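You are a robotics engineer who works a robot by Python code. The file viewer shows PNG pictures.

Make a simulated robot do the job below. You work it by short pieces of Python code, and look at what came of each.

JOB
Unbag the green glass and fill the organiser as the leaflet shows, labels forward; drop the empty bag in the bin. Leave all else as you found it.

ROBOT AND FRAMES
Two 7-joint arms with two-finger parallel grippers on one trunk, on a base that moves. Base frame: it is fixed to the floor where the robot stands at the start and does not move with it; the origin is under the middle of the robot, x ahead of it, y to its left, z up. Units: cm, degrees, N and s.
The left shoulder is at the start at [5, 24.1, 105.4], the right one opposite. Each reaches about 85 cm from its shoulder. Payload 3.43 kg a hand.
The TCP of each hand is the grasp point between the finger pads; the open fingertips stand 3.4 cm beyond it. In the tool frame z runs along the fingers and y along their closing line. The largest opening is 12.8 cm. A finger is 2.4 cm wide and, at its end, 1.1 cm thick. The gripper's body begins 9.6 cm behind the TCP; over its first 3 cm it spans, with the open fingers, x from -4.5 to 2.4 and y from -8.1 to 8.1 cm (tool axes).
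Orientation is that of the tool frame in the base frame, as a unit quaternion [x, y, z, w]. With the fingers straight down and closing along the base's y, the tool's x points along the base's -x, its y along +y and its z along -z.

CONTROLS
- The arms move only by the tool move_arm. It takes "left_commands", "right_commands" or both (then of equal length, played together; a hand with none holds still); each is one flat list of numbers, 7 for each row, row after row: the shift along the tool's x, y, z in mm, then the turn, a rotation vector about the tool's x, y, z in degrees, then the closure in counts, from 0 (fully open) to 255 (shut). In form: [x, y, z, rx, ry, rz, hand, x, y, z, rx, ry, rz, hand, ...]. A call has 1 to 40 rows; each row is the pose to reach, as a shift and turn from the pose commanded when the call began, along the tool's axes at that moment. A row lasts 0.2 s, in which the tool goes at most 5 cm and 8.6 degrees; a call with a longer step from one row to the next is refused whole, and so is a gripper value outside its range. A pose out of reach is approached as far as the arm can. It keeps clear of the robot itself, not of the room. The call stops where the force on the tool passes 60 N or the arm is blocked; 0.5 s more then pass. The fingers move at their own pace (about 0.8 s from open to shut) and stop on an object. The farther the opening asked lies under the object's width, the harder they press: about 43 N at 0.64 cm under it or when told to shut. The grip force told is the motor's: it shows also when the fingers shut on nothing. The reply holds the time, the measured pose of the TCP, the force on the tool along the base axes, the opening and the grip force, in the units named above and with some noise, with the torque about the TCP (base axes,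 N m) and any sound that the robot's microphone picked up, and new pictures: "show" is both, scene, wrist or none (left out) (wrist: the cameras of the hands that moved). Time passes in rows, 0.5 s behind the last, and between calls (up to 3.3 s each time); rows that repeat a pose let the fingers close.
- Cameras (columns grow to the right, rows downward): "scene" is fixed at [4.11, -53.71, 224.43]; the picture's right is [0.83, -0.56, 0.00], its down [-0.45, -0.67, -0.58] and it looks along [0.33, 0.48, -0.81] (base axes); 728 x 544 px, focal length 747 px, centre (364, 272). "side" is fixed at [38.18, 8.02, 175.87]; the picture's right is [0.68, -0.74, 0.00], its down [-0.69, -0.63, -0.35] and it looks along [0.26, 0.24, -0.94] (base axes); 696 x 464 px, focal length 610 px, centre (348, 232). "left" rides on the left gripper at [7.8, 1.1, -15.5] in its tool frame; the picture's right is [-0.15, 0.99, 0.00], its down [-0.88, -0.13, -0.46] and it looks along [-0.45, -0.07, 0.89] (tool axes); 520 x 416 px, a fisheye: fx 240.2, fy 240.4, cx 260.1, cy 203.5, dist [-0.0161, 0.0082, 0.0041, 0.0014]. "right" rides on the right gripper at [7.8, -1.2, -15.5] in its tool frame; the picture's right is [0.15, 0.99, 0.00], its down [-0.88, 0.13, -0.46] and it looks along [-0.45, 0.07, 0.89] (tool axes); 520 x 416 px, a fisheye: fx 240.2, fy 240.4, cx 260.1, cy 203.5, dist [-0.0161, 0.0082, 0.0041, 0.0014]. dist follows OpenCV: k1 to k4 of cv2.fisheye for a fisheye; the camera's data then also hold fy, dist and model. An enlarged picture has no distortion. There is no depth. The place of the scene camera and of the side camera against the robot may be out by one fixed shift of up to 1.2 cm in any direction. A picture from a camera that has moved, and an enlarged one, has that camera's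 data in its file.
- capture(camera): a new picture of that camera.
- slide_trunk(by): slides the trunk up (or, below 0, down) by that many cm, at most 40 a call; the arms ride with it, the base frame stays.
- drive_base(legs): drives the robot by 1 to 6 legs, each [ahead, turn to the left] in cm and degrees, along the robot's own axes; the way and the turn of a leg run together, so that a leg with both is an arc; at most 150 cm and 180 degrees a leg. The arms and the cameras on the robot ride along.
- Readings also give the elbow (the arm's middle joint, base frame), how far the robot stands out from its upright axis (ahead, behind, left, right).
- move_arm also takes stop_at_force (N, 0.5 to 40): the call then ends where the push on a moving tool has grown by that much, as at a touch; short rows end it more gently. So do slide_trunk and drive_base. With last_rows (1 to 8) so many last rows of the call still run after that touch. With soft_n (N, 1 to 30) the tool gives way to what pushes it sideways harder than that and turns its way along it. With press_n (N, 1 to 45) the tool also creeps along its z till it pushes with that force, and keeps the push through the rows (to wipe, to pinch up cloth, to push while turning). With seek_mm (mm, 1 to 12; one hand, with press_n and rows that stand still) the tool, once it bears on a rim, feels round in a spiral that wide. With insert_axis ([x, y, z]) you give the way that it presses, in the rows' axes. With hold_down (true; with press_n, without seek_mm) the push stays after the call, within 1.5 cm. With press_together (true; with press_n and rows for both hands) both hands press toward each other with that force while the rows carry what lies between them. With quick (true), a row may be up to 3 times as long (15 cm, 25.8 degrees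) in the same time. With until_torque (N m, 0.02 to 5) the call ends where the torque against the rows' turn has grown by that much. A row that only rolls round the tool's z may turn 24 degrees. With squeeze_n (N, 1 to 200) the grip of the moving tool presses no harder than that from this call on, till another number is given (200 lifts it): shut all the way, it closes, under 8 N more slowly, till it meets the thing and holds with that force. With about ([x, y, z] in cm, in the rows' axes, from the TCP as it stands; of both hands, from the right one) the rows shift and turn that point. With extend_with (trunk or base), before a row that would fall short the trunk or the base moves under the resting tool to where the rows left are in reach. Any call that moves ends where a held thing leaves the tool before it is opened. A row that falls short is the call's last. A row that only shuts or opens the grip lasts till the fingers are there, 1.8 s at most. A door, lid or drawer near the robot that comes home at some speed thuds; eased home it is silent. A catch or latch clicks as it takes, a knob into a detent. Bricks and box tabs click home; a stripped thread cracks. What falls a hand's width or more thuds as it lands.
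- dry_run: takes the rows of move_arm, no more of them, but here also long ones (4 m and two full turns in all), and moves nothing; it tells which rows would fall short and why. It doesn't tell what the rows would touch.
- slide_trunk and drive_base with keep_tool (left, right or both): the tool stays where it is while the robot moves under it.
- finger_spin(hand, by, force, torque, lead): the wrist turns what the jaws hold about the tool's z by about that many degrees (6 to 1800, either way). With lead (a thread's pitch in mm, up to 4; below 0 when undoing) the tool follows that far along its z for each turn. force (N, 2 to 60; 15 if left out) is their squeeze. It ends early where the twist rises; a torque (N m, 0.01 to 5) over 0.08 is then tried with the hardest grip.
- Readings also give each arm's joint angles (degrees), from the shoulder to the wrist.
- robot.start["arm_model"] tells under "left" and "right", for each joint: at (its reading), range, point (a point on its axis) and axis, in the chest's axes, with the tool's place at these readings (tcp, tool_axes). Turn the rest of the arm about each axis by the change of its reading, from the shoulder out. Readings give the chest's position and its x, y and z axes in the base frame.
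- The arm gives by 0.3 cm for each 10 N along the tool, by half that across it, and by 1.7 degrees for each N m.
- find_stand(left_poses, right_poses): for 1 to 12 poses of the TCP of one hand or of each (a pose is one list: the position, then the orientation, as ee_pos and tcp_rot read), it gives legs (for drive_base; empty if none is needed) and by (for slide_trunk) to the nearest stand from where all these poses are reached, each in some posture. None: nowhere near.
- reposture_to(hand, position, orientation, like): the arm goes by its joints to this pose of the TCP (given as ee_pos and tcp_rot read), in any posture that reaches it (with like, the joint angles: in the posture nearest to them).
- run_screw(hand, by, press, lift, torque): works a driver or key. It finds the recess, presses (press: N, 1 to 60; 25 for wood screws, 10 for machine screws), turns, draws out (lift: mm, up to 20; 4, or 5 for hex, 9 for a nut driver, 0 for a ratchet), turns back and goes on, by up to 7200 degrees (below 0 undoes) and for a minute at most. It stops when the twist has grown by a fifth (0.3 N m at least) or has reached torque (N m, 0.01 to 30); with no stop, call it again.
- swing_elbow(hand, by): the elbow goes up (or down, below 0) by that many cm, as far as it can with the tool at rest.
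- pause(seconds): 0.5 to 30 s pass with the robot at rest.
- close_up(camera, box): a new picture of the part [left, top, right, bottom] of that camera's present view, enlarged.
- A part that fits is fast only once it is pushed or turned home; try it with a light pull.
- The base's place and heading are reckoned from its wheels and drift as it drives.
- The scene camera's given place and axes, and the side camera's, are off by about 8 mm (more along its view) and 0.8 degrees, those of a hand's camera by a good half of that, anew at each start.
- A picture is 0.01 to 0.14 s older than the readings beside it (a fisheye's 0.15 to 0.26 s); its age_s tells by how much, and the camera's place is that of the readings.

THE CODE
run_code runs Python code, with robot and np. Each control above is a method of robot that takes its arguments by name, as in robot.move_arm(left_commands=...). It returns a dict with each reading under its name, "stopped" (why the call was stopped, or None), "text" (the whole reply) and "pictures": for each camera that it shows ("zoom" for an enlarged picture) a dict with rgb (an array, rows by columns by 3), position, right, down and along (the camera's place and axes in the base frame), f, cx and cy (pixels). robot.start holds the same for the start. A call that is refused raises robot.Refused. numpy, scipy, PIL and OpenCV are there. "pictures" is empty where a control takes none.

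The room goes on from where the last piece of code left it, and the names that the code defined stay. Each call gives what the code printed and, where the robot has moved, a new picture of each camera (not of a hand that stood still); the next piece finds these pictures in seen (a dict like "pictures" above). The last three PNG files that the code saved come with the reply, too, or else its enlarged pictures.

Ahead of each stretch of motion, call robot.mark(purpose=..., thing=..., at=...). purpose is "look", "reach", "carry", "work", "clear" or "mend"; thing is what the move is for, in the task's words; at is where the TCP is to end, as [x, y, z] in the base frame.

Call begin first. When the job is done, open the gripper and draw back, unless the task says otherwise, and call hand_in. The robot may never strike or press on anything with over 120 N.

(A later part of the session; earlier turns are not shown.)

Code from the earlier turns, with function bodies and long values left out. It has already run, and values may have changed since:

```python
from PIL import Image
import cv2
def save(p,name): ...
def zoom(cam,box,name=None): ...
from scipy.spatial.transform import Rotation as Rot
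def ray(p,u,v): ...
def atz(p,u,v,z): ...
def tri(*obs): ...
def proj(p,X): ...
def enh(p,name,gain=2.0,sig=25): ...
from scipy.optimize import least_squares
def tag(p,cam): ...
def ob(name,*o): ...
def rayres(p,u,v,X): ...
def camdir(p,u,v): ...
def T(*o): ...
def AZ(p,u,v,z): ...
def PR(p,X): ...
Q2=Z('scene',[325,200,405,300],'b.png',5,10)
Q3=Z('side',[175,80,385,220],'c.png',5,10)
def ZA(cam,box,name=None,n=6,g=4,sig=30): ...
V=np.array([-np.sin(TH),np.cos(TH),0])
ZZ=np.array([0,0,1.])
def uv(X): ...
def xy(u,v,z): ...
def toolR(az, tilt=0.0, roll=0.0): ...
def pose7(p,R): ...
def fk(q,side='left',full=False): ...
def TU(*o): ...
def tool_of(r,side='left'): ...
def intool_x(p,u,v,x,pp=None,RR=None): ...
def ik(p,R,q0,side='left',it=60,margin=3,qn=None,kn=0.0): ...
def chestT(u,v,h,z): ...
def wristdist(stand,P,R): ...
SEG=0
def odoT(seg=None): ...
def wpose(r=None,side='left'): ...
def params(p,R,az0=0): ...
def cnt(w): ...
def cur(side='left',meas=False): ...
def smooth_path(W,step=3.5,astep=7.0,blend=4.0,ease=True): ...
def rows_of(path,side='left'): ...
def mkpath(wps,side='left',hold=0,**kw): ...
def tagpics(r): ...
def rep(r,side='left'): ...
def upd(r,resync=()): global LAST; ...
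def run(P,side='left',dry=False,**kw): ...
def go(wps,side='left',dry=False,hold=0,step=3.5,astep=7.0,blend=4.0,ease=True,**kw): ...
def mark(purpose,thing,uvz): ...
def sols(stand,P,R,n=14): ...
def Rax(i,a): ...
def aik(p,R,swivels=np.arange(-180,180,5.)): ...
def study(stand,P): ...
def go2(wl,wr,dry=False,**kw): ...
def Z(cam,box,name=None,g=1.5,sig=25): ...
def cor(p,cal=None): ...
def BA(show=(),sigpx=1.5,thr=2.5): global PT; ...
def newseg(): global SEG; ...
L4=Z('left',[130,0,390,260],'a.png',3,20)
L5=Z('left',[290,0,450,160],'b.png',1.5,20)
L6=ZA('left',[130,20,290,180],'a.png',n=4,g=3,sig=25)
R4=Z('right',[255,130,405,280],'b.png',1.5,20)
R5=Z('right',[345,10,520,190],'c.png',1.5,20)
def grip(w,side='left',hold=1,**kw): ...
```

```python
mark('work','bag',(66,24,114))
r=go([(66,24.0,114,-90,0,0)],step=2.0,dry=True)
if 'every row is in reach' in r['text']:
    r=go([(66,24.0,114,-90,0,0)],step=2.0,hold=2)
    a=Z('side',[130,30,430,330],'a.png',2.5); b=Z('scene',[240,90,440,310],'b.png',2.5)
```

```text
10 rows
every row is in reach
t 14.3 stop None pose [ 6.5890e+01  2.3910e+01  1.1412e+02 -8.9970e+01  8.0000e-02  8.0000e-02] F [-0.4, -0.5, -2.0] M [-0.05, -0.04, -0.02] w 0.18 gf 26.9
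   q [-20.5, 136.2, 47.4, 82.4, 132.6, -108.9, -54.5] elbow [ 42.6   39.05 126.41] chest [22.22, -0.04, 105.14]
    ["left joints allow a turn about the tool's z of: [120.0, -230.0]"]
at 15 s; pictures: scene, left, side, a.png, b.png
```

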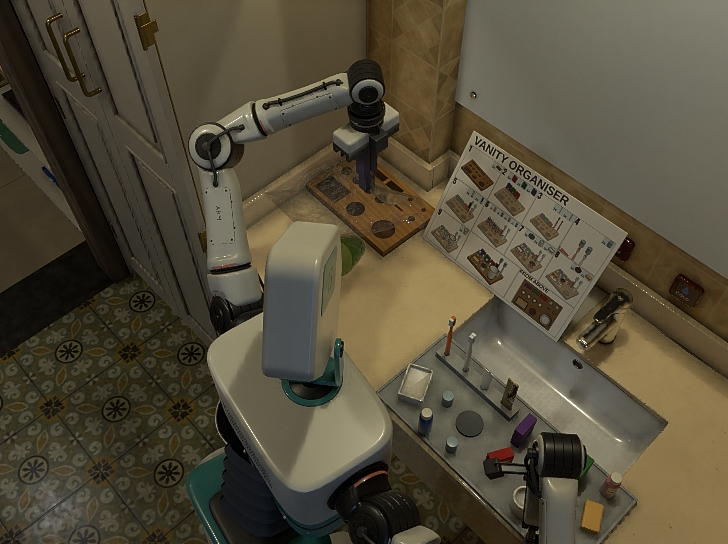

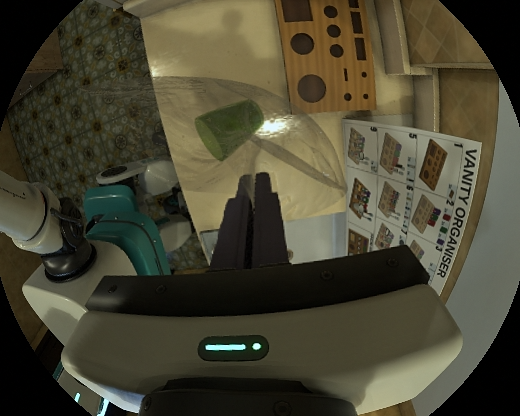

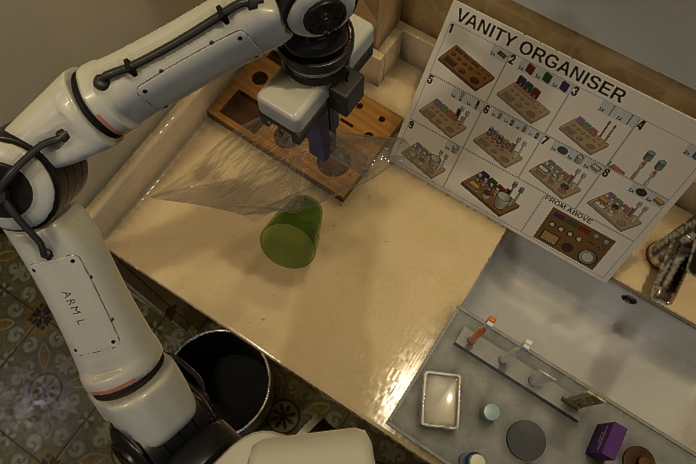

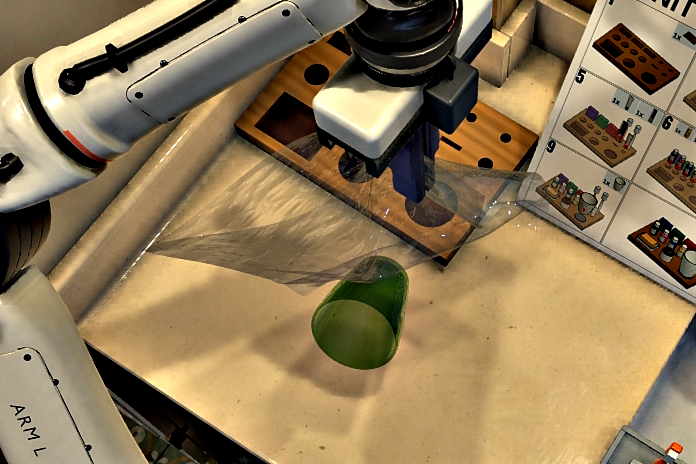

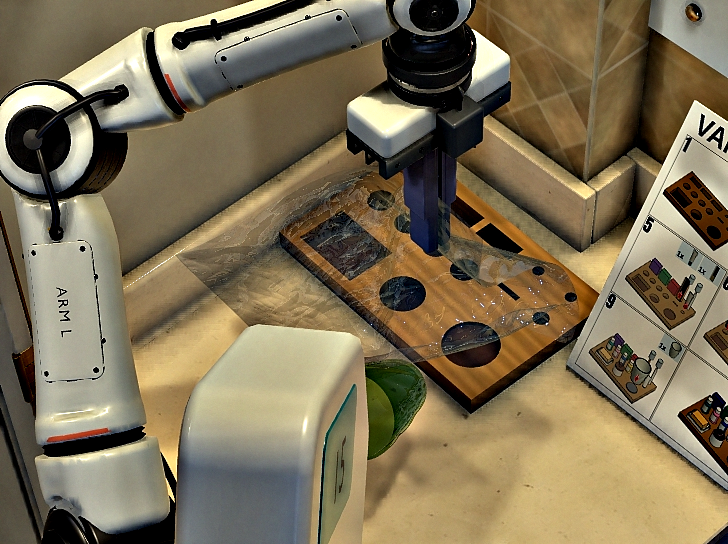

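```python
M1=ZA('left',[160,60,360,220],'a.png',n=3,g=2.5,sig=25); M1['seg']=SEG
M2=ZA('side',[235,165,345,275],'b.png',n=3,g=2.5,sig=25)
M3=ZA('scene',[320,195,410,285],'c.png',n=3,g=2.5,sig=25)
```

```text
at 15 s; pictures: a.png, b.png, c.png
```

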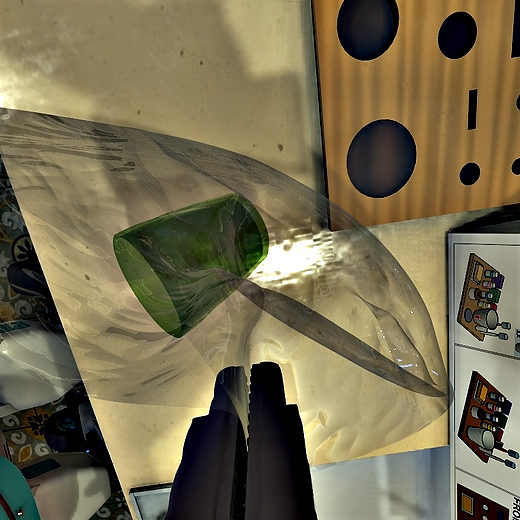

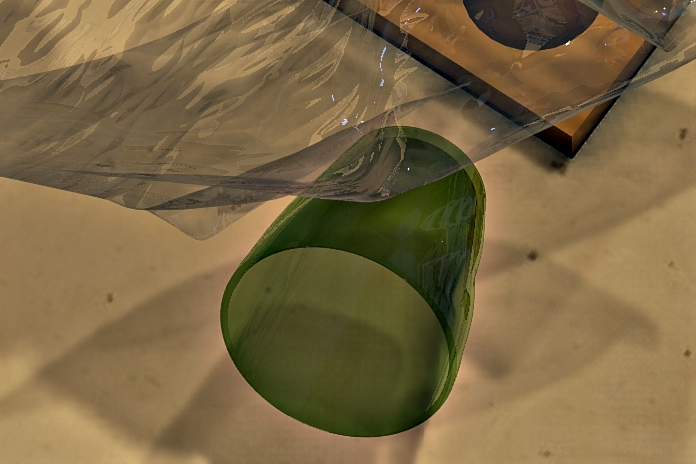

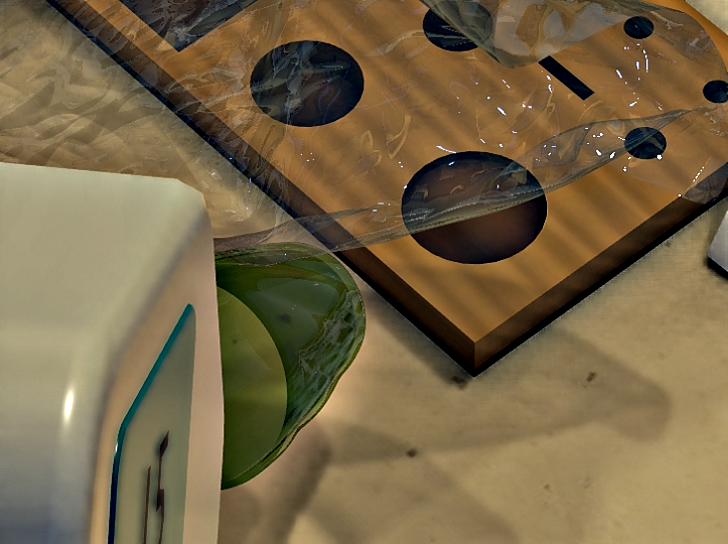

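```python
def circ_res(C,n,rad,obs):
    n=n/np.linalg.norm(n); a=np.cross(n,[0.3,0.2,1]); a/=np.linalg.norm(a); b=np.cross(n,a)
    t=np.linspace(0,2*np.pi,721); X=C+rad*(np.outer(np.cos(t),a)+np.outer(np.sin(t),b)); out=[]
    for p,pts in obs:
        q=cor(p); W=X-q['position']; c=np.stack([W@q['right'],W@q['down'],W@q['along']],1); px=c[:,:2]/c[:,2:]*q['f']+[q['cx'],q['cy']]
        for u,v in pts:
            d=px-[u,v]; i=np.argmin((d**2).sum(1)[:-1]); tg=px[i+1]-px[i]; tg/=np.linalg.norm(tg); out.append(tg[0]*d[i,1]-tg[1]*d[i,0])
    return np.array(out)
def fit_circle(obs,C0,n0,r0,fixr=False,fixn=False):
    n0=np.array(n0,float); n0/=np.linalg.norm(n0)
    def un(x): return x[:3],(n0 if fixn else Rot.from_rotvec([x[3],x[4],x[5]]).apply(n0)),(r0 if fixr else x[6])
    s=least_squares(lambda x:np.concatenate([circ_res(*un(x),obs),0.1*x[3:6],[0.01*(x[6]-r0)]]),np.concatenate([C0,[0,0,0,r0]]),diff_step=None,x_scale=[1,1,1,.2,.2,.2,1],jac='3-point')
    C,n,rad=un(s.x); return C,n,rad,np.abs(s.fun).max()
print(TU((M2,337,341),(M1,146,286)),TU((M2,415,185),(M1,250,235)))
rimobs=[(M2,[(221,315),(240,268),(305,246),(380,262),(440,320),(453,375),(425,422),(365,437),(290,418),(240,370)]),(M1,[(113,240),(125,275),(150,315),(178,338),(170,298),(145,258),(124,237)]),(M3,[(220,288),(265,325),(287,385),(275,450),(225,488)])]
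C,n,rad,e=fit_circle(rimobs,T((M2,337,341),(M1,146,286))[0],xy(-0.8,-0.3,0.5),4.1); print(uv(C),uv(n),rad,e)
print('bag corners',TU((M1,449,395),(M3,718,107)))
```

```text
(array([57.92, 25.44, 91.81]), [0.1, 0.1]) (array([65.66, 27.6 , 87.7 ]), [0.23, 0.23])
[57.87 25.33 91.75] [-0.82 -0.26  0.51] 4.183463341032741 3.3559718529012486
bag corners (array([77.1 , 17.36, 99.53]), [0.43, 0.43])
at 15 s; pictures: none, as the robot has not moved
```

```python
N1=ZA('left',[40,40,380,230],'a.png',n=3,g=3,sig=25); N1['seg']=SEG
N2=ZA('side',[140,110,440,280],'b.png',n=3,g=3,sig=25)
N3=ZA('scene',[255,140,435,285],'c.png',n=3,g=3,sig=25)
```

```text
at 15 s; pictures: a.png, b.png, c.png
```

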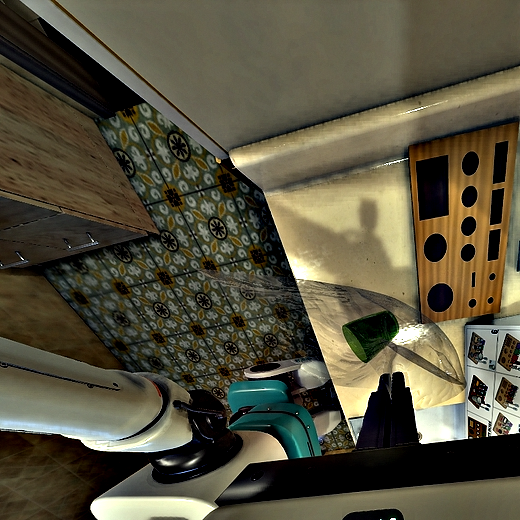

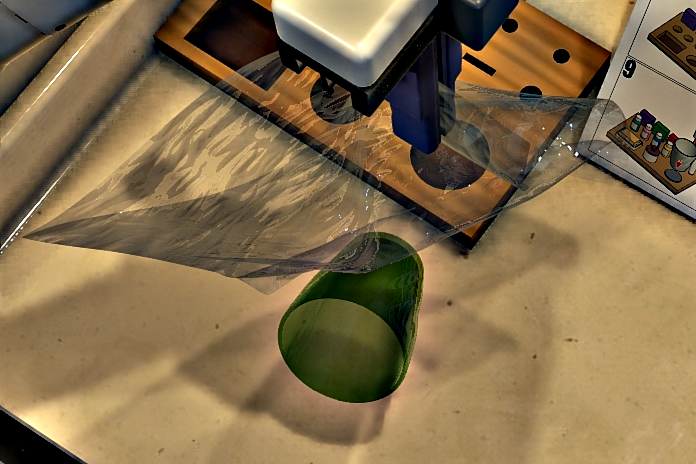

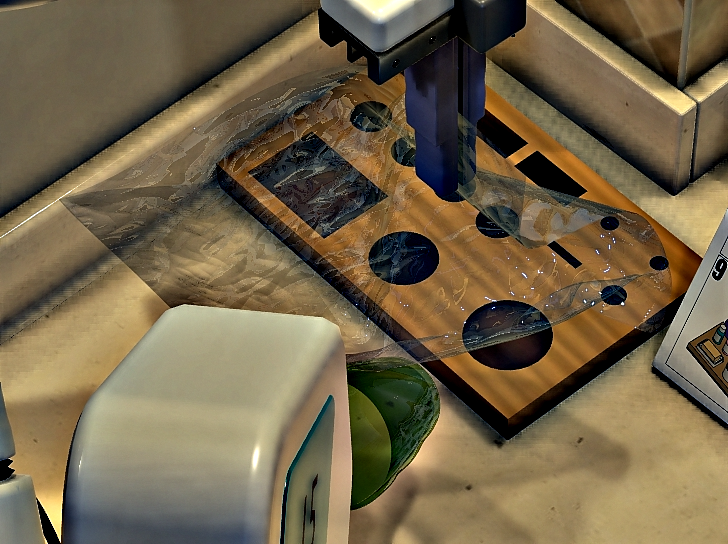

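```python
print('top-left corner',TU((N2,22,237),(N3,60,198),(N1,197,270)))
print('top-right corner',TU((N2,525,190),(N3,530,248)))
print('fold R',TU((N3,655,277),(M1,449,395),(N2,612,128)))
def epi(p,u,v,q,zs):
    for z in zs:
        X=atz(cor(p),u,v,z); print('  z',z,uv(X),PR(q,X).round(0))
print('bottom-left corner'); epi(N2,268,293,M1,[86,90,94,98,102])
print('fold left tip'); epi(M2,62,172,M1,[86,90,94,98,102])
print('fold mid'); epi(M2,380,198,M1,[86,90,94,98,102])
print('fold mid2'); epi(M2,480,160,M1,[86,90,94,98,102])
r=robot.pause(seconds=1.0); upd(r); rep(r)
```

```text
top-left corner (array([ 49.55,  37.27, 109.53]), [0.14, 0.09, 0.23])
top-right corner (array([ 66.67,  18.09, 108.7 ]), [0.07, 0.07])
fold R (array([76.87, 17.68, 99.61]), [0.64, 0.69, 0.56])
bottom-left corner
  z 86 [59.77 33.51 86.  ] [160. 161.]
  z 90 [58.82 32.12 90.  ] [141. 185.]
  z 94 [57.87 30.72 94.  ] [120. 212.]
  z 98 [56.92 29.33 98.  ] [ 94. 245.]
  z 102 [ 55.98  27.94 102.  ] [ 63. 285.]
fold left tip
  z 86 [58.86 39.47 86.  ] [128.  70.]
  z 90 [57.96 37.81 90.  ] [107.  92.]
  z 94 [57.05 36.15 94.  ] [ 82. 118.]
  z 98 [56.14 34.49 98.  ] [ 53. 149.]
  z 102 [ 55.23  32.84 102.  ] [ 17. 187.]
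fold mid
  z 86 [64.83 29.01 86.  ] [235. 214.]
  z 90 [63.65 27.82 90.  ] [220. 238.]
  z 94 [62.48 26.62 94.  ] [202. 266.]
  z 98 [61.3  25.43 98.  ] [180. 299.]
  z 102 [ 60.13  24.24 102.  ] [155. 340.]
fold mid2
  z 86 [68.23 26.82 86.  ] [281. 236.]
  z 90 [66.9  25.73 90.  ] [267. 260.]
  z 94 [65.58 24.63 94.  ] [251. 289.]
  z 98 [64.25 23.54 98.  ] [232. 322.]
  z 102 [ 62.93  22.44 102.  ] [209. 363.]
t 16.2 stop None pose [ 6.589e+01  2.392e+01  1.141e+02 -8.981e+01  8.000e-02  8.000e-02] F [0.0, -0.4, -1.7] M [-0.03, -0.08, -0.01] w 0.18 gf 27.1
   q [-20.6, 136.2, 47.4, 82.4, 132.6, -108.9, -54.4] elbow [ 42.6   39.05 126.41] chest [22.22, -0.04, 105.14]
at 16 s; pictures: scene, side
```

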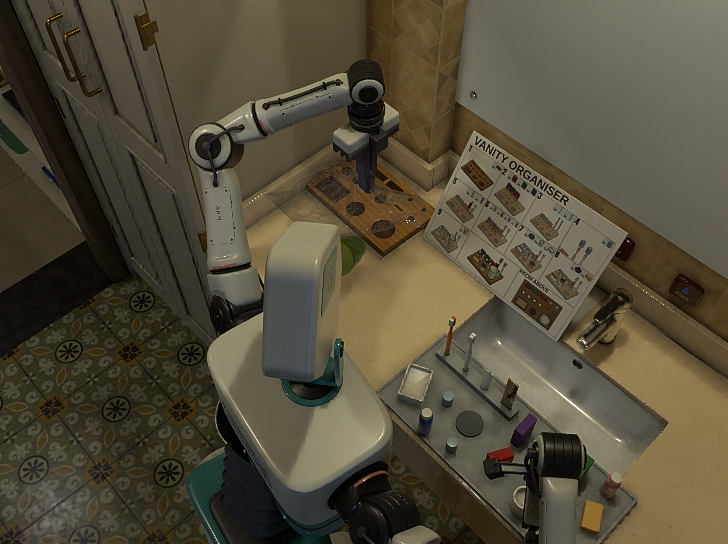

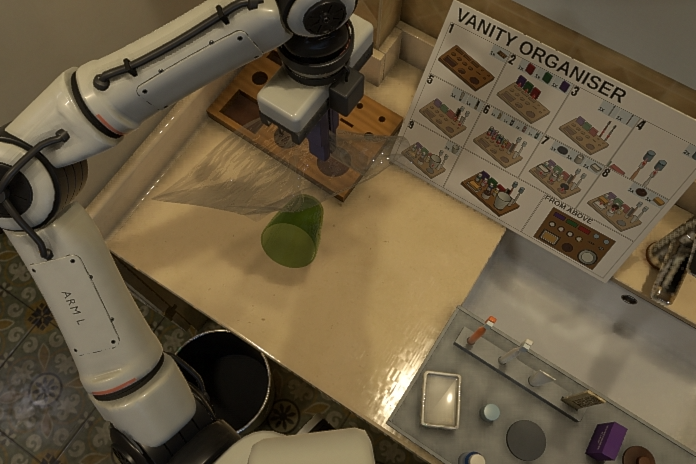

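```python
M4=Z('side',[240,180,340,280],'a.png',1.5); M5=Z('left',[180,85,280,185],'b.png',1.5)
th=np.linspace(0,2*np.pi,25)[:-1]
def ringpts(C,n,rad,k=24):
    n=n/np.linalg.norm(n); a=np.cross(n,[0.3,0.2,1]); a/=np.linalg.norm(a); b=np.cross(n,a); t=np.linspace(0,2*np.pi,k+1)[:-1]
    return C+rad*(np.outer(np.cos(t),a)+np.outer(np.sin(t),b))
def overlay(p,Xs,name,g=1.5,col=(255,0,0)):
    im=p['rgb'].astype(np.float32); bl=cv2.GaussianBlur(im,(0,0),25); out=np.clip((im-bl)*g+bl*1.2+10,0,255).astype(np.uint8).copy()
    q=cor(p)
    for X in Xs:
        u,v=proj(q,X)
        if np.isfinite(u) and abs(u)<5000 and abs(v)<5000: cv2.circle(out,(int(round(u*4)),int(round(v*4))),5,col,-1,cv2.LINE_AA,2)
    Image.fromarray(out).save(name)
overlay(M4,ringpts(C,n,rad),'a.png'); overlay(M5,ringpts(C,n,rad),'b.png')
n=n/np.linalg.norm(n); upr=ZZ-(ZZ@n)*n; upr/=np.linalg.norm(upr); tt=np.cross(n,upr); tt*=np.sign(tt@V)
be=np.radians(40); zt=-n*np.cos(be)+tt*np.sin(be); xt=tt*np.cos(be)+n*np.sin(be); yt=np.cross(zt,xt)
Rg=np.array([xt,yt,zt]).T; Pg=C-1.0*zt
pg=params(Pg,Rg,-55); print(pg.round(1),uv(zt),uv(Pg-23.6*zt)); ppre=params(Pg-8*zt,Rg,-55); print(ppre.round(1))
print(cur('right').round(1))
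KEY=np.array([[0,7.5,3.4],[0,-7.5,3.4],[2.4,8.1,-9.6],[2.4,-8.1,-9.6],[-4.5,8.1,-9.6],[-4.5,-8.1,-9.6],[10.5,0,-16],[0,0,-23.6]])
def keypts(w): return np.array([uv(xy(*w[:3])+toolR(*w[3:6])@k) for k in KEY])
wr=[(52,-16,101,-60,-20,10,cnt(11.5)),list(ppre),list(pg)]
P=mkpath(wr,'right')
for w in P[::3]: print(w[:6].round(0),keypts(w)[[0,1,6,7]].round(0).tolist())
r=run(P,'right',dry=True)
```

```text
[ 57.4  24.5  92.1 -36.4 -19.  -65.8] [ 0.43  0.81 -0.39] [ 47.19   5.33 101.29]
[ 54.   18.   95.2 -36.4 -19.  -65.8]
[ 43.8 -41.2 100.  -54.8   0.1   0.2]
[ 44. -40. 100. -55.  -1.   1.] [[50.0, -36.0, 97.0], [38.0, -44.0, 97.0], [38.0, -32.0, 116.0], [44.0, -40.0, 124.0]]
[ 47. -32. 100. -57.  -8.   4.] [[53.0, -27.0, 97.0], [40.0, -35.0, 98.0], [43.0, -24.0, 118.0], [50.0, -33.0, 124.0]]
[ 50. -22. 101. -59. -15.   8.] [[55.0, -17.0, 97.0], [43.0, -25.0, 98.0], [49.0, -16.0, 119.0], [56.0, -26.0, 123.0]]
[ 52. -13. 100. -58. -20.   3.] [[58.0, -8.0, 97.0], [45.0, -16.0, 98.0], [50.0, -9.0, 119.0], [57.0, -19.0, 123.0]]
[ 53.  -4.  99. -52. -20. -17.] [[59.0, 1.0, 98.0], [47.0, -6.0, 94.0], [46.0, -3.0, 117.0], [52.0, -14.0, 120.0]]
[ 53.   5.  98. -46. -19. -36.] [[59.0, 10.0, 99.0], [49.0, 4.0, 91.0], [43.0, 2.0, 113.0], [48.0, -10.0, 116.0]]
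[ 54.  13.  96. -40. -19. -55.] [[59.0, 18.0, 100.0], [51.0, 14.0, 88.0], [40.0, 8.0, 108.0], [45.0, -4.0, 109.0]]
[ 56.  22.  93. -36. -19. -66.] [[61.0, 26.0, 99.0], [54.0, 23.0, 86.0], [41.0, 15.0, 103.0], [46.0, 3.0, 103.0]]
every row is in reach
at 17 s; pictures: scene, side, a.png, b.png
```

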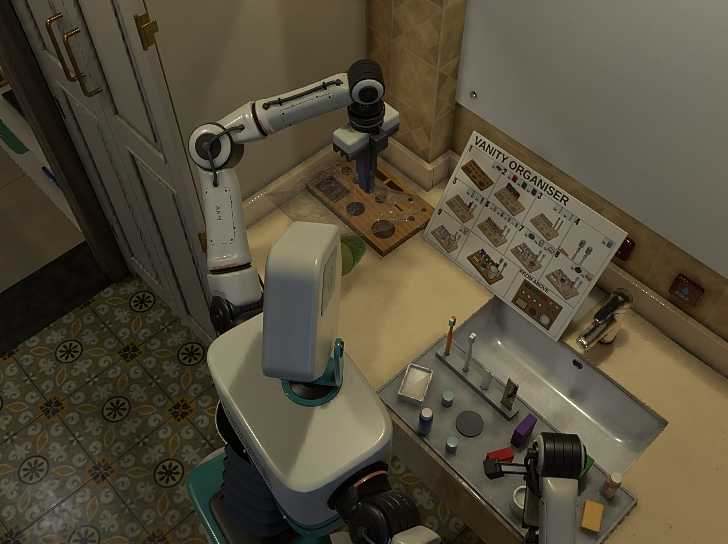

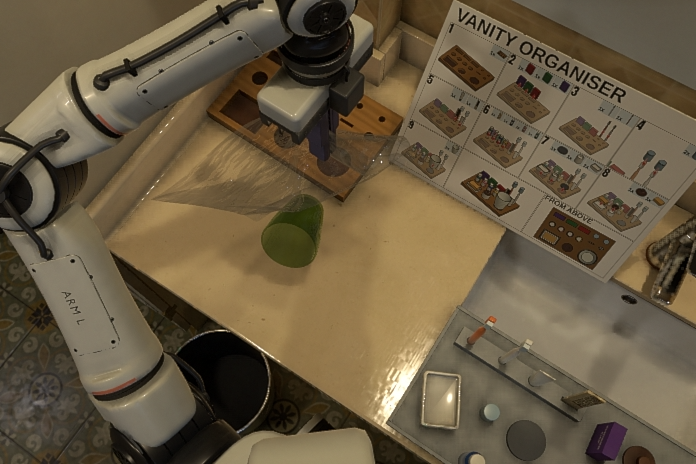

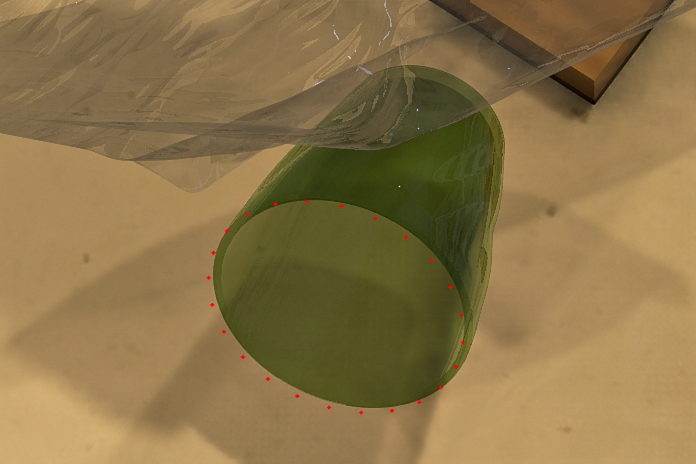

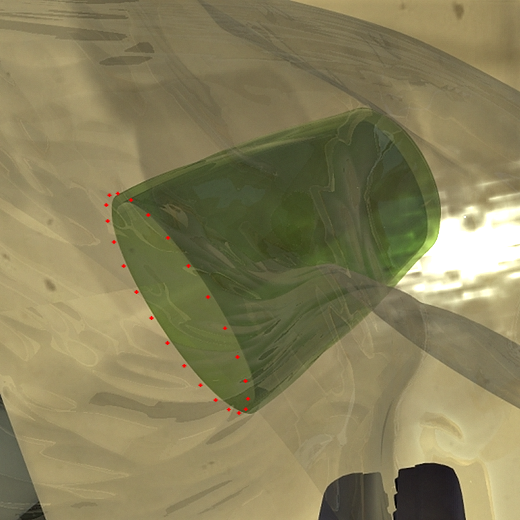

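```python
C=C+xy(0.25,-0.05,0); Pg=C-1.0*zt; pg=params(Pg,Rg,-55); ppre=params(Pg-7*zt,Rg,-55)
mark('reach','green glass',pg)
r=go([(50.5,-16,101,-55,-12,0,cnt(11.5)),list(ppre)],'right')
M6=Z('right',[170,90,350,270],'a.png',2); M4=Z('side',[240,180,340,280],'b.png',1.5); M5=Z('left',[180,85,280,185],'c.png',1.5)
overlay(M6,ringpts(C,n,rad),'a.png',2);overlay(M4,ringpts(C,n,rad),'b.png'); overlay(M5,ringpts(C,n,rad),'c.png')
```

```text
t 21.3 stop None pose [ 54.67  18.68  95.15 -36.13 -18.94 -65.74] F [0.2, 0.5, 0.1] M [-0.01, -0.01, 0.02] w 11.5 gf 0.0
   q [106.2, -4.0, -101.2, 118.9, -156.8, 46.5, 24.9] elbow [ 53.52 -28.01 113.02] chest [22.21, 0.01, 105.11]
    ["right joints allow a turn about the tool's z of: [180.0, 0.0]"]
at 21 s; pictures: scene, right, side, a.png, b.png, c.png
```

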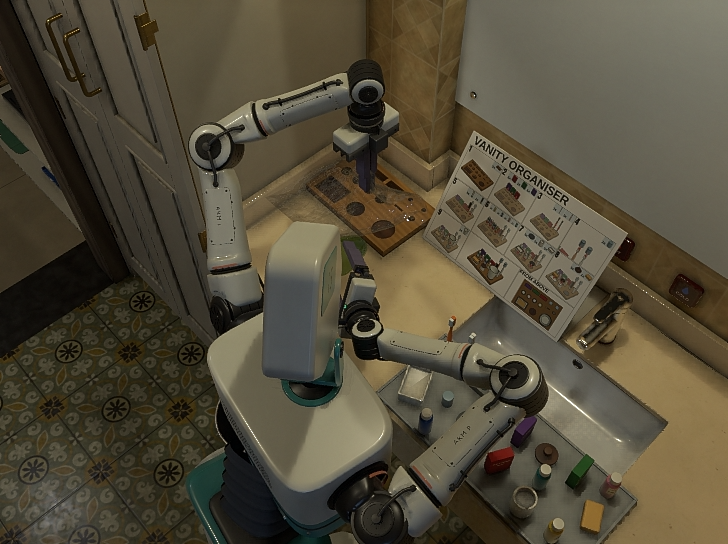

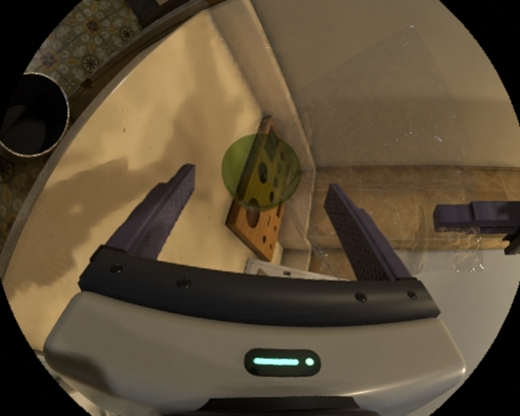

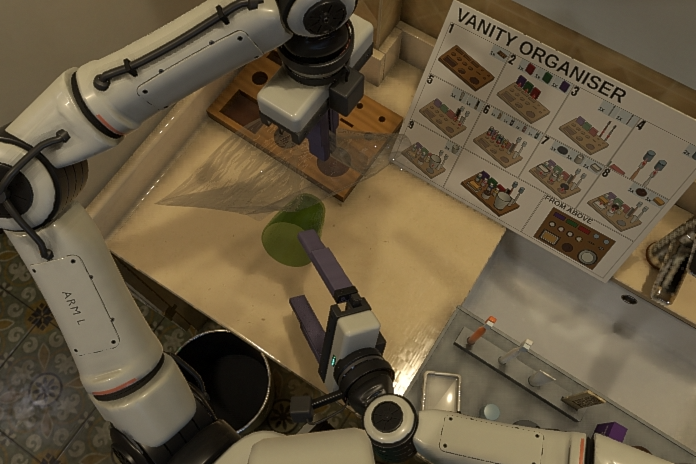

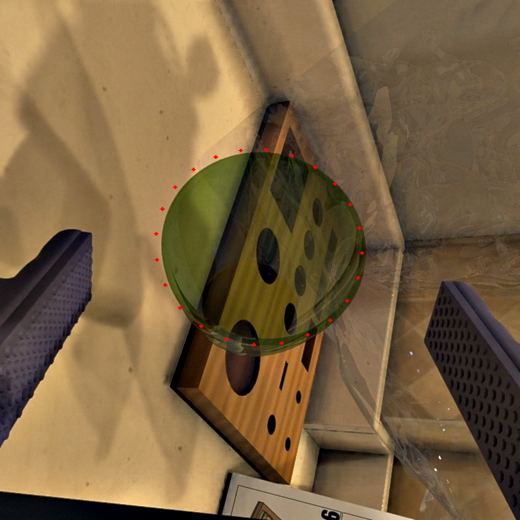

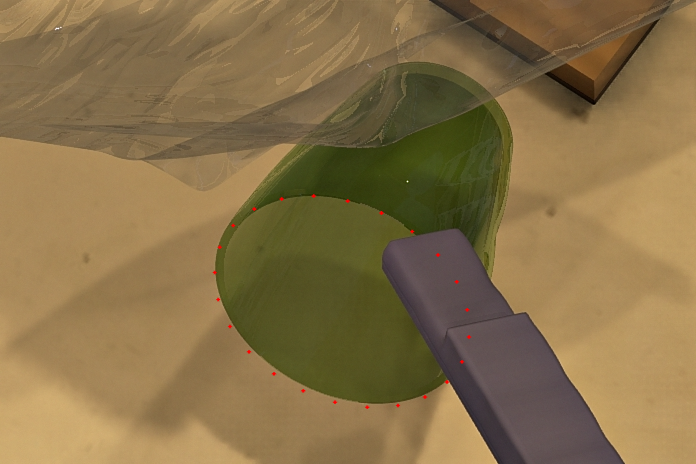

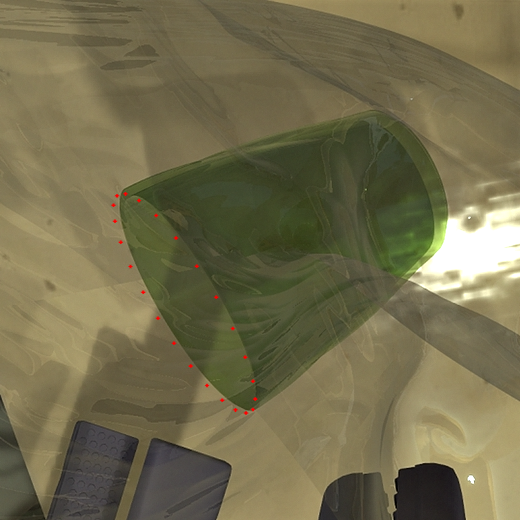

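```python
C=C+xy(0.15,-0.05,0.1); Pg=C-0.8*zt; pg=params(Pg,Rg,-55)
r=go([list(pg)],'right',step=2.0)
r=grip(0,'right',squeeze_n=30); rep(r)
M6=Z('right',[150,60,410,300],'a.png',2.5)
```

```text
t 23.0 stop None pose [ 58.08  24.75  92.15 -36.46 -19.17 -65.76] F [-0.4, -0.9, -0.6] M [0.05, -0.02, -0.03] w 11.5 gf 0.0
   q [101.1, -13.7, -103.8, 102.3, -158.5, 40.8, 22.6] elbow [ 53.8  -23.19 110.49] chest [22.18, -0.02, 105.25]
    ["right joints allow a turn about the tool's z of: [110.0, -20.0]"]
t 26.0 stop None pose [ 58.12  24.74  92.15 -36.35 -19.04 -66.01] F [0.5, -0.4, 1.7] M [0.09, -0.03, -0.04] w 8.37 gf 24.6
   q [100.9, -13.7, -103.8, 102.3, -158.7, 40.9, 22.6] elbow [ 53.8  -23.19 110.49] chest [22.19, -0.03, 105.25]
    ["right joints allow a turn about the tool's z of: [110.0, -20.0]"]
t 26.0 stop None pose [ 6.5890e+01  2.3930e+01  1.1407e+02 -8.9890e+01  1.7000e-01  1.0000e-02] F [0.8, 0.3, -2.3] M [-0.08, -0.08, -0.01] w 0.18 gf 27.0
   q [-20.6, 136.0, 47.3, 82.7, 132.5, -108.7, -54.3] elbow [ 42.65  38.98 126.73] chest [22.19, -0.03, 105.25]
    ["right joints allow a turn about the tool's z of: [110.0, -20.0]"]
at 26 s; pictures: scene, right, side, a.png
```

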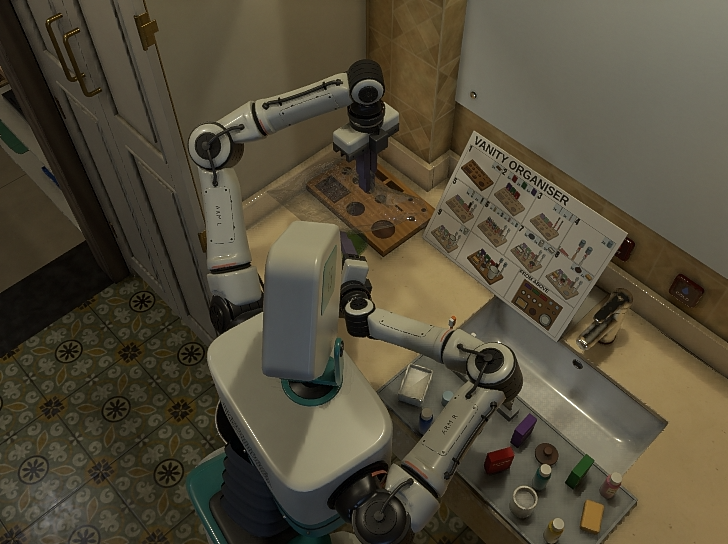

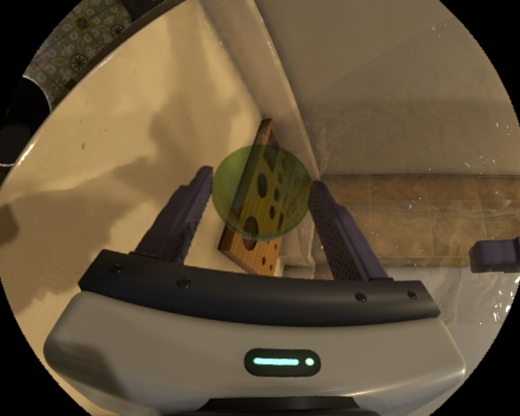

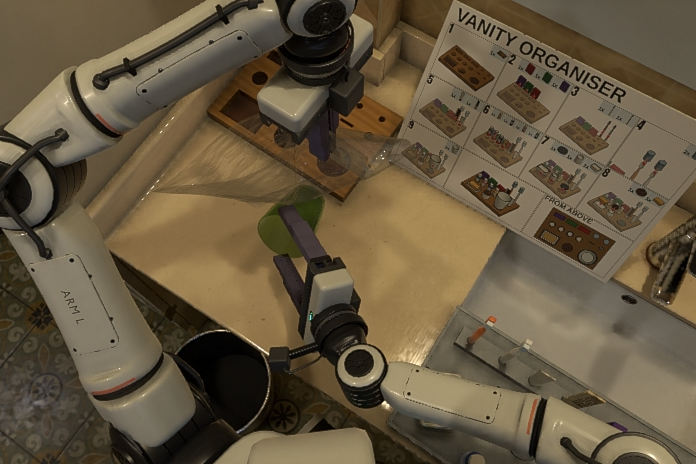

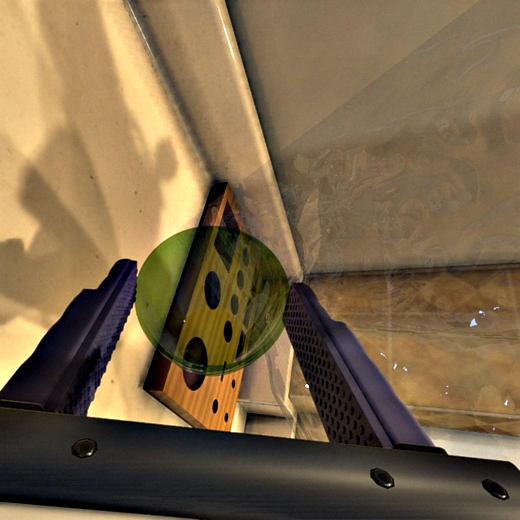

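```python
M6=Z('right',[185,115,345,275],'a.png',2); M4=Z('side',[235,165,345,275],'b.png',1.5); M5=Z('left',[175,75,295,195],'c.png',1.5)
```

```text
at 27 s; pictures: a.png, b.png, c.png
```

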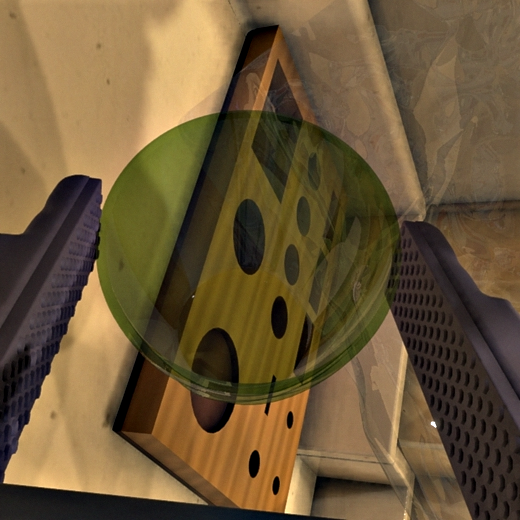

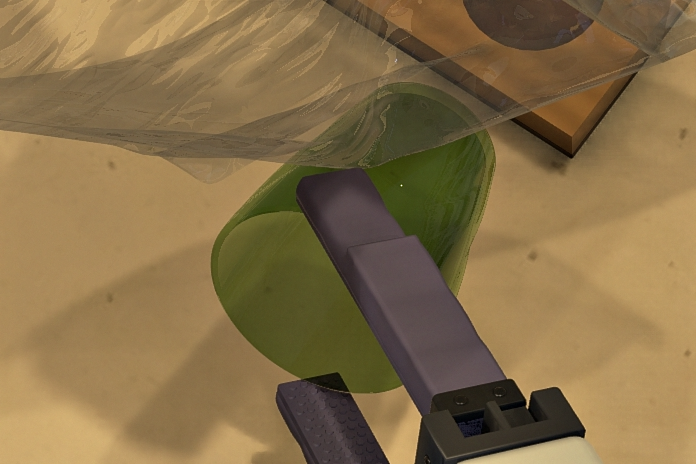

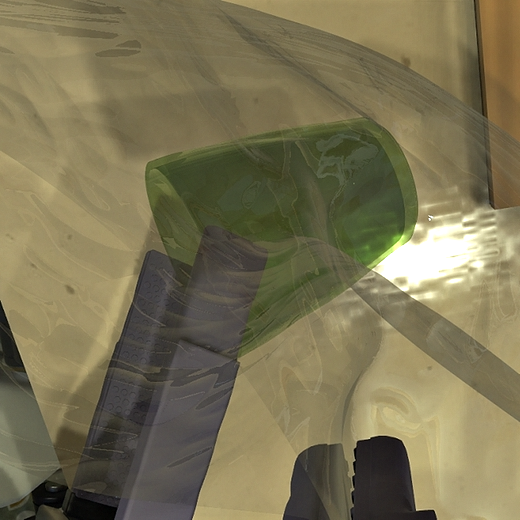

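```python
rimobs=[(M6,[(97,245),(120,168),(180,122),(250,110),(330,132),(385,185),(400,245),(112,315)]),(M4,[(211,265),(227,226),(272,210),(232,330),(290,375),(360,393),(398,388)]),(M5,[(146,172),(150,205),(165,248)])]
C2,n2,rad2,e=fit_circle(rimobs,C+xy(0.5,1.5,0),n,4.18,fixr=True); print(uv(C2),uv(n2),rad2,e)
pR,RR=wpose(side='right'); print('in tool',(RR.T@(C2-pR)).round(2),(RR.T@n2).round(2))
overlay(M6,ringpts(C2,n2,rad2),'a.png');overlay(M4,ringpts(C2,n2,rad2),'b.png')
r=robot.pause(seconds=0.5); upd(r); rep(r); rep(r,'right')
```

```text
[58.91 26.83 91.25] [-0.89 -0.17  0.43] 4.18 5.081375418991007
in tool [ 0.27 -0.09  2.39] [ 0.72 -0.08 -0.69]
t 27.1 stop None pose [ 6.5890e+01  2.3930e+01  1.1407e+02 -8.9890e+01  1.7000e-01  1.0000e-02] F [-0.6, -1.3, -2.6] M [-0.06, -0.06, 0.01] w 0.18 gf 27.1
   q [-20.6, 136.0, 47.3, 82.7, 132.5, -108.7, -54.3] elbow [ 42.65  38.98 126.73] chest [22.19, -0.03, 105.25]
t 27.1 stop None pose [ 58.11  24.75  92.15 -36.35 -19.04 -66.01] F [-0.1, -0.7, 0.8] M [0.02, 0.02, -0.02] w 8.37 gf 24.5
   q [100.9, -13.7, -103.8, 102.3, -158.7, 40.9, 22.6] elbow [ 53.8  -23.19 110.49] chest [22.19, -0.03, 105.25]
at 27 s; pictures: scene, side, a.png, b.png
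```

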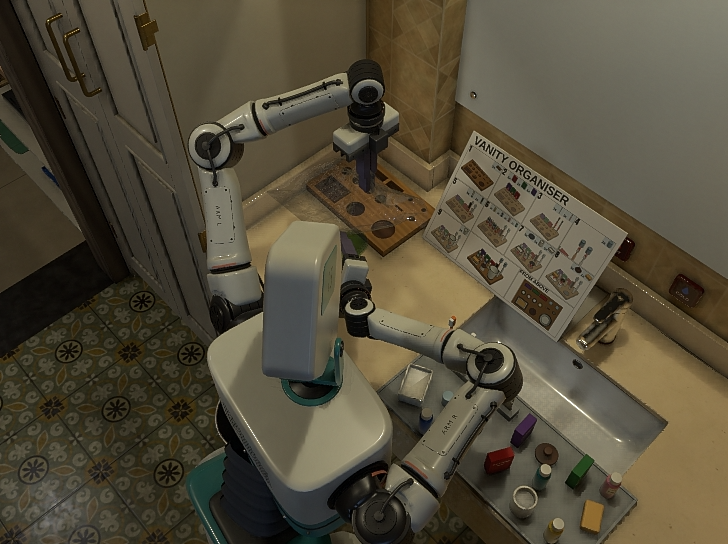

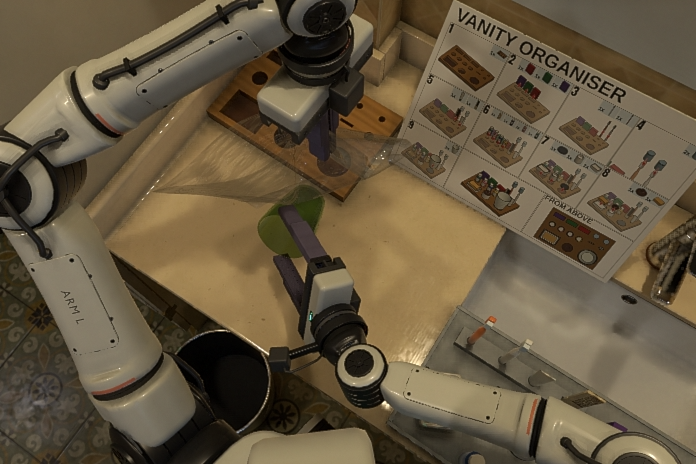

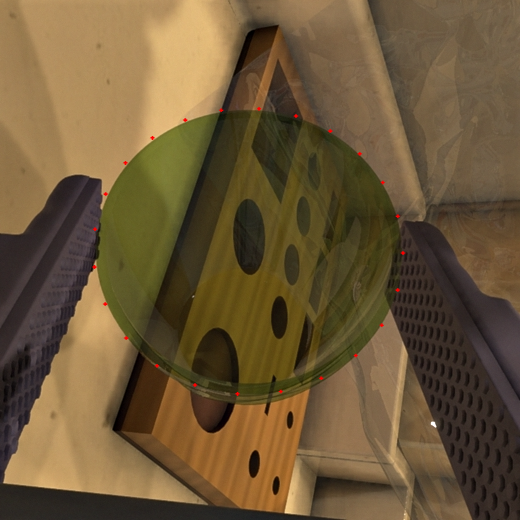

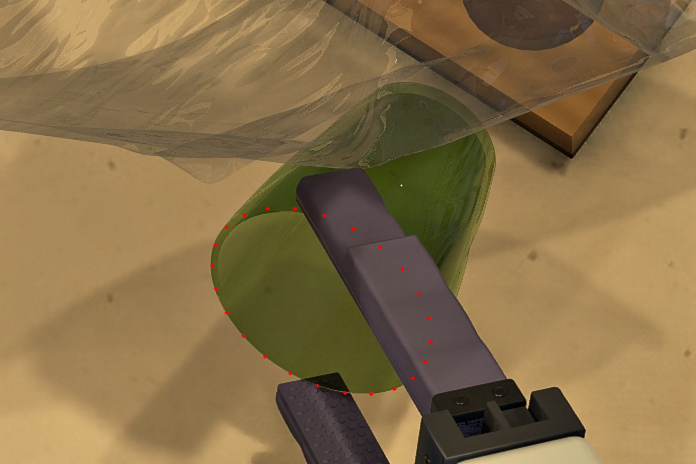

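```python
mark('work','bag',(70,24,120))
r=grip(0,'right',squeeze_n=42)
r=go([(70,24,120,-90,0,0)],dry=True,step=0.6)
if 'every row is in reach' in r['text']:
    r=go([(70,24,120,-90,0,0)],step=0.5,ease=False,stop_at_force=8); rep(r,'right')
    M6=Z('right',[150,60,410,300],'a.png',2.5); M4=Z('side',[200,120,400,280],'b.png',2)
```

```text
t 28.0 stop None pose [ 57.96  24.57  92.28 -36.35 -19.04 -66.01] F [-0.3, 0.2, 0.2] M [0.02, 0.0, 0.01] w 8.35 gf 41.9
   q [100.9, -13.8, -103.8, 102.4, -158.8, 41.1, 22.6] elbow [ 53.73 -22.7  110.24] chest [22.19, -0.03, 105.25]
    ["right joints allow a turn about the tool's z of: [110.0, -20.0]"]
15 rows
left hand would fall short: row 14, 15 (row 14: joint 2, 6 at its end (1 is at the shoulder); short by 0.6 cm and 0.0 degrees; another posture of the arm reaches the last pose; with extend_with the robot looks for a place from which the rows are in reach)
at 28 s; pictures: scene, side
```

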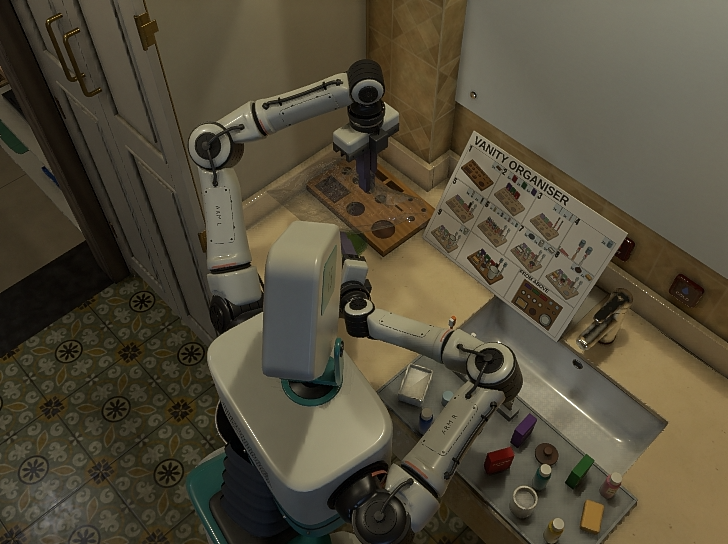

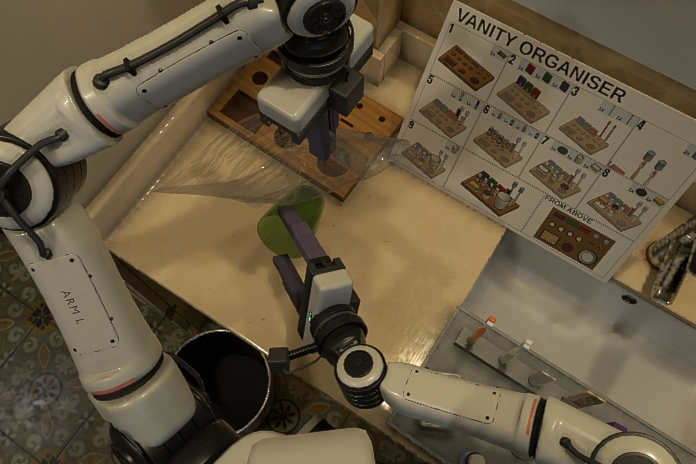

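```python
mark('work','bag',(70.5,26,119))
wl=[(70.5,26,119,-90,0,4)]
print(uv(toolR(-90,0,4)[:,2]))
r=go(wl,dry=True,step=0.6)
if 'every row is in reach' in r['text']:
    r=go(wl,step=0.5,ease=False,stop_at_force=8); rep(r,'right')
    M6=Z('right',[150,60,410,300],'a.png',2.5); M4=Z('side',[200,120,400,280],'b.png',2)
```

```text
[-0.07 -0.   -1.  ]
14 rows
left hand would fall short: row 11, 12, 13, 14 (row 11: joint 2, 6 at its end (1 is at the shoulder); short by 0.3 cm and 0.0 degrees; another posture of the arm reaches the last pose; with extend_with the robot looks for a place from which the rows are in reach)
at 28 s; pictures: scene, side
```

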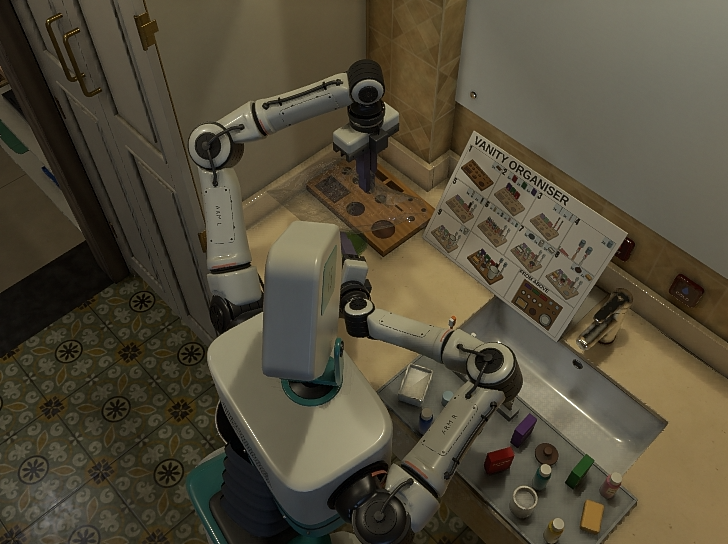

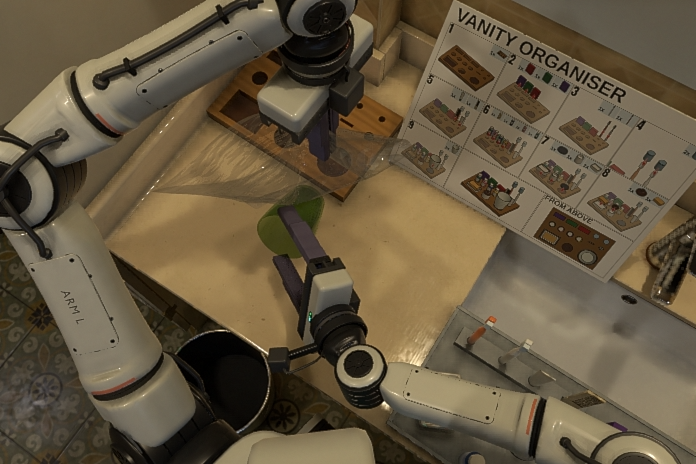

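```python
wl=[(70.5,25.5,120,-90,0,-6)]
r=go(wl,dry=True,step=0.6)
if 'every row is in reach' in r['text']:
    r=go(wl,step=0.5,ease=False,stop_at_force=8); rep(r,'right')
    M6=Z('right',[150,60,410,300],'a.png',2.5); M4=Z('side',[200,120,400,280],'b.png',2)
```

```text
15 rows
every row is in reach
resync; dev 6.35 cm 4.7 deg
t 29.7 stop stopped in row 5 (left hand): the force on the tool changed by as much as was asked; the commanded pose now lies on the row's line, as far along as the tool got pose [ 66.73  24.29 115.04 -89.98   0.26  -1.29] F [-0.1, 0.9, -4.0] M [-0.12, -0.09, -0.04] w 0.18 gf 27.1
   q [-20.7, 136.9, 47.6, 80.0, 131.7, -109.1, -56.0] elbow [ 42.84  38.59 126.89] chest [22.19, -0.03, 105.25]
    ["left joints allow a turn about the tool's z of: [120.0, -230.0]", "stopped in row 5 (left hand): the force on the tool changed by as much as was asked; the commanded pose now lies on the row's line, as far along as the tool got"]
t 29.7 stop stopped in row 5 (left hand): the force on the tool changed by as much as was asked; the commanded pose now lies on the row's line, as far along as the tool got pose [ 58.19  24.75  92.79 -35.99 -18.46 -67.45] F [0.8, -0.2, 2.5] M [0.08, -0.11, 0.0] w 8.35 gf 42.0
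   q [100.4, -13.6, -103.4, 102.7, -160.6, 42.1, 22.7] elbow [ 53.83 -22.8  109.95] chest [22.19, -0.03, 105.25]
    ["left joints allow a turn about the tool's z of: [120.0, -230.0]", "stopped in row 5 (left hand): the force on the tool changed by as much as was asked; the commanded pose now lies on the row's line, as far along as the tool got"]
at 30 s; pictures: scene, right, left, side, a.png, b.png
```

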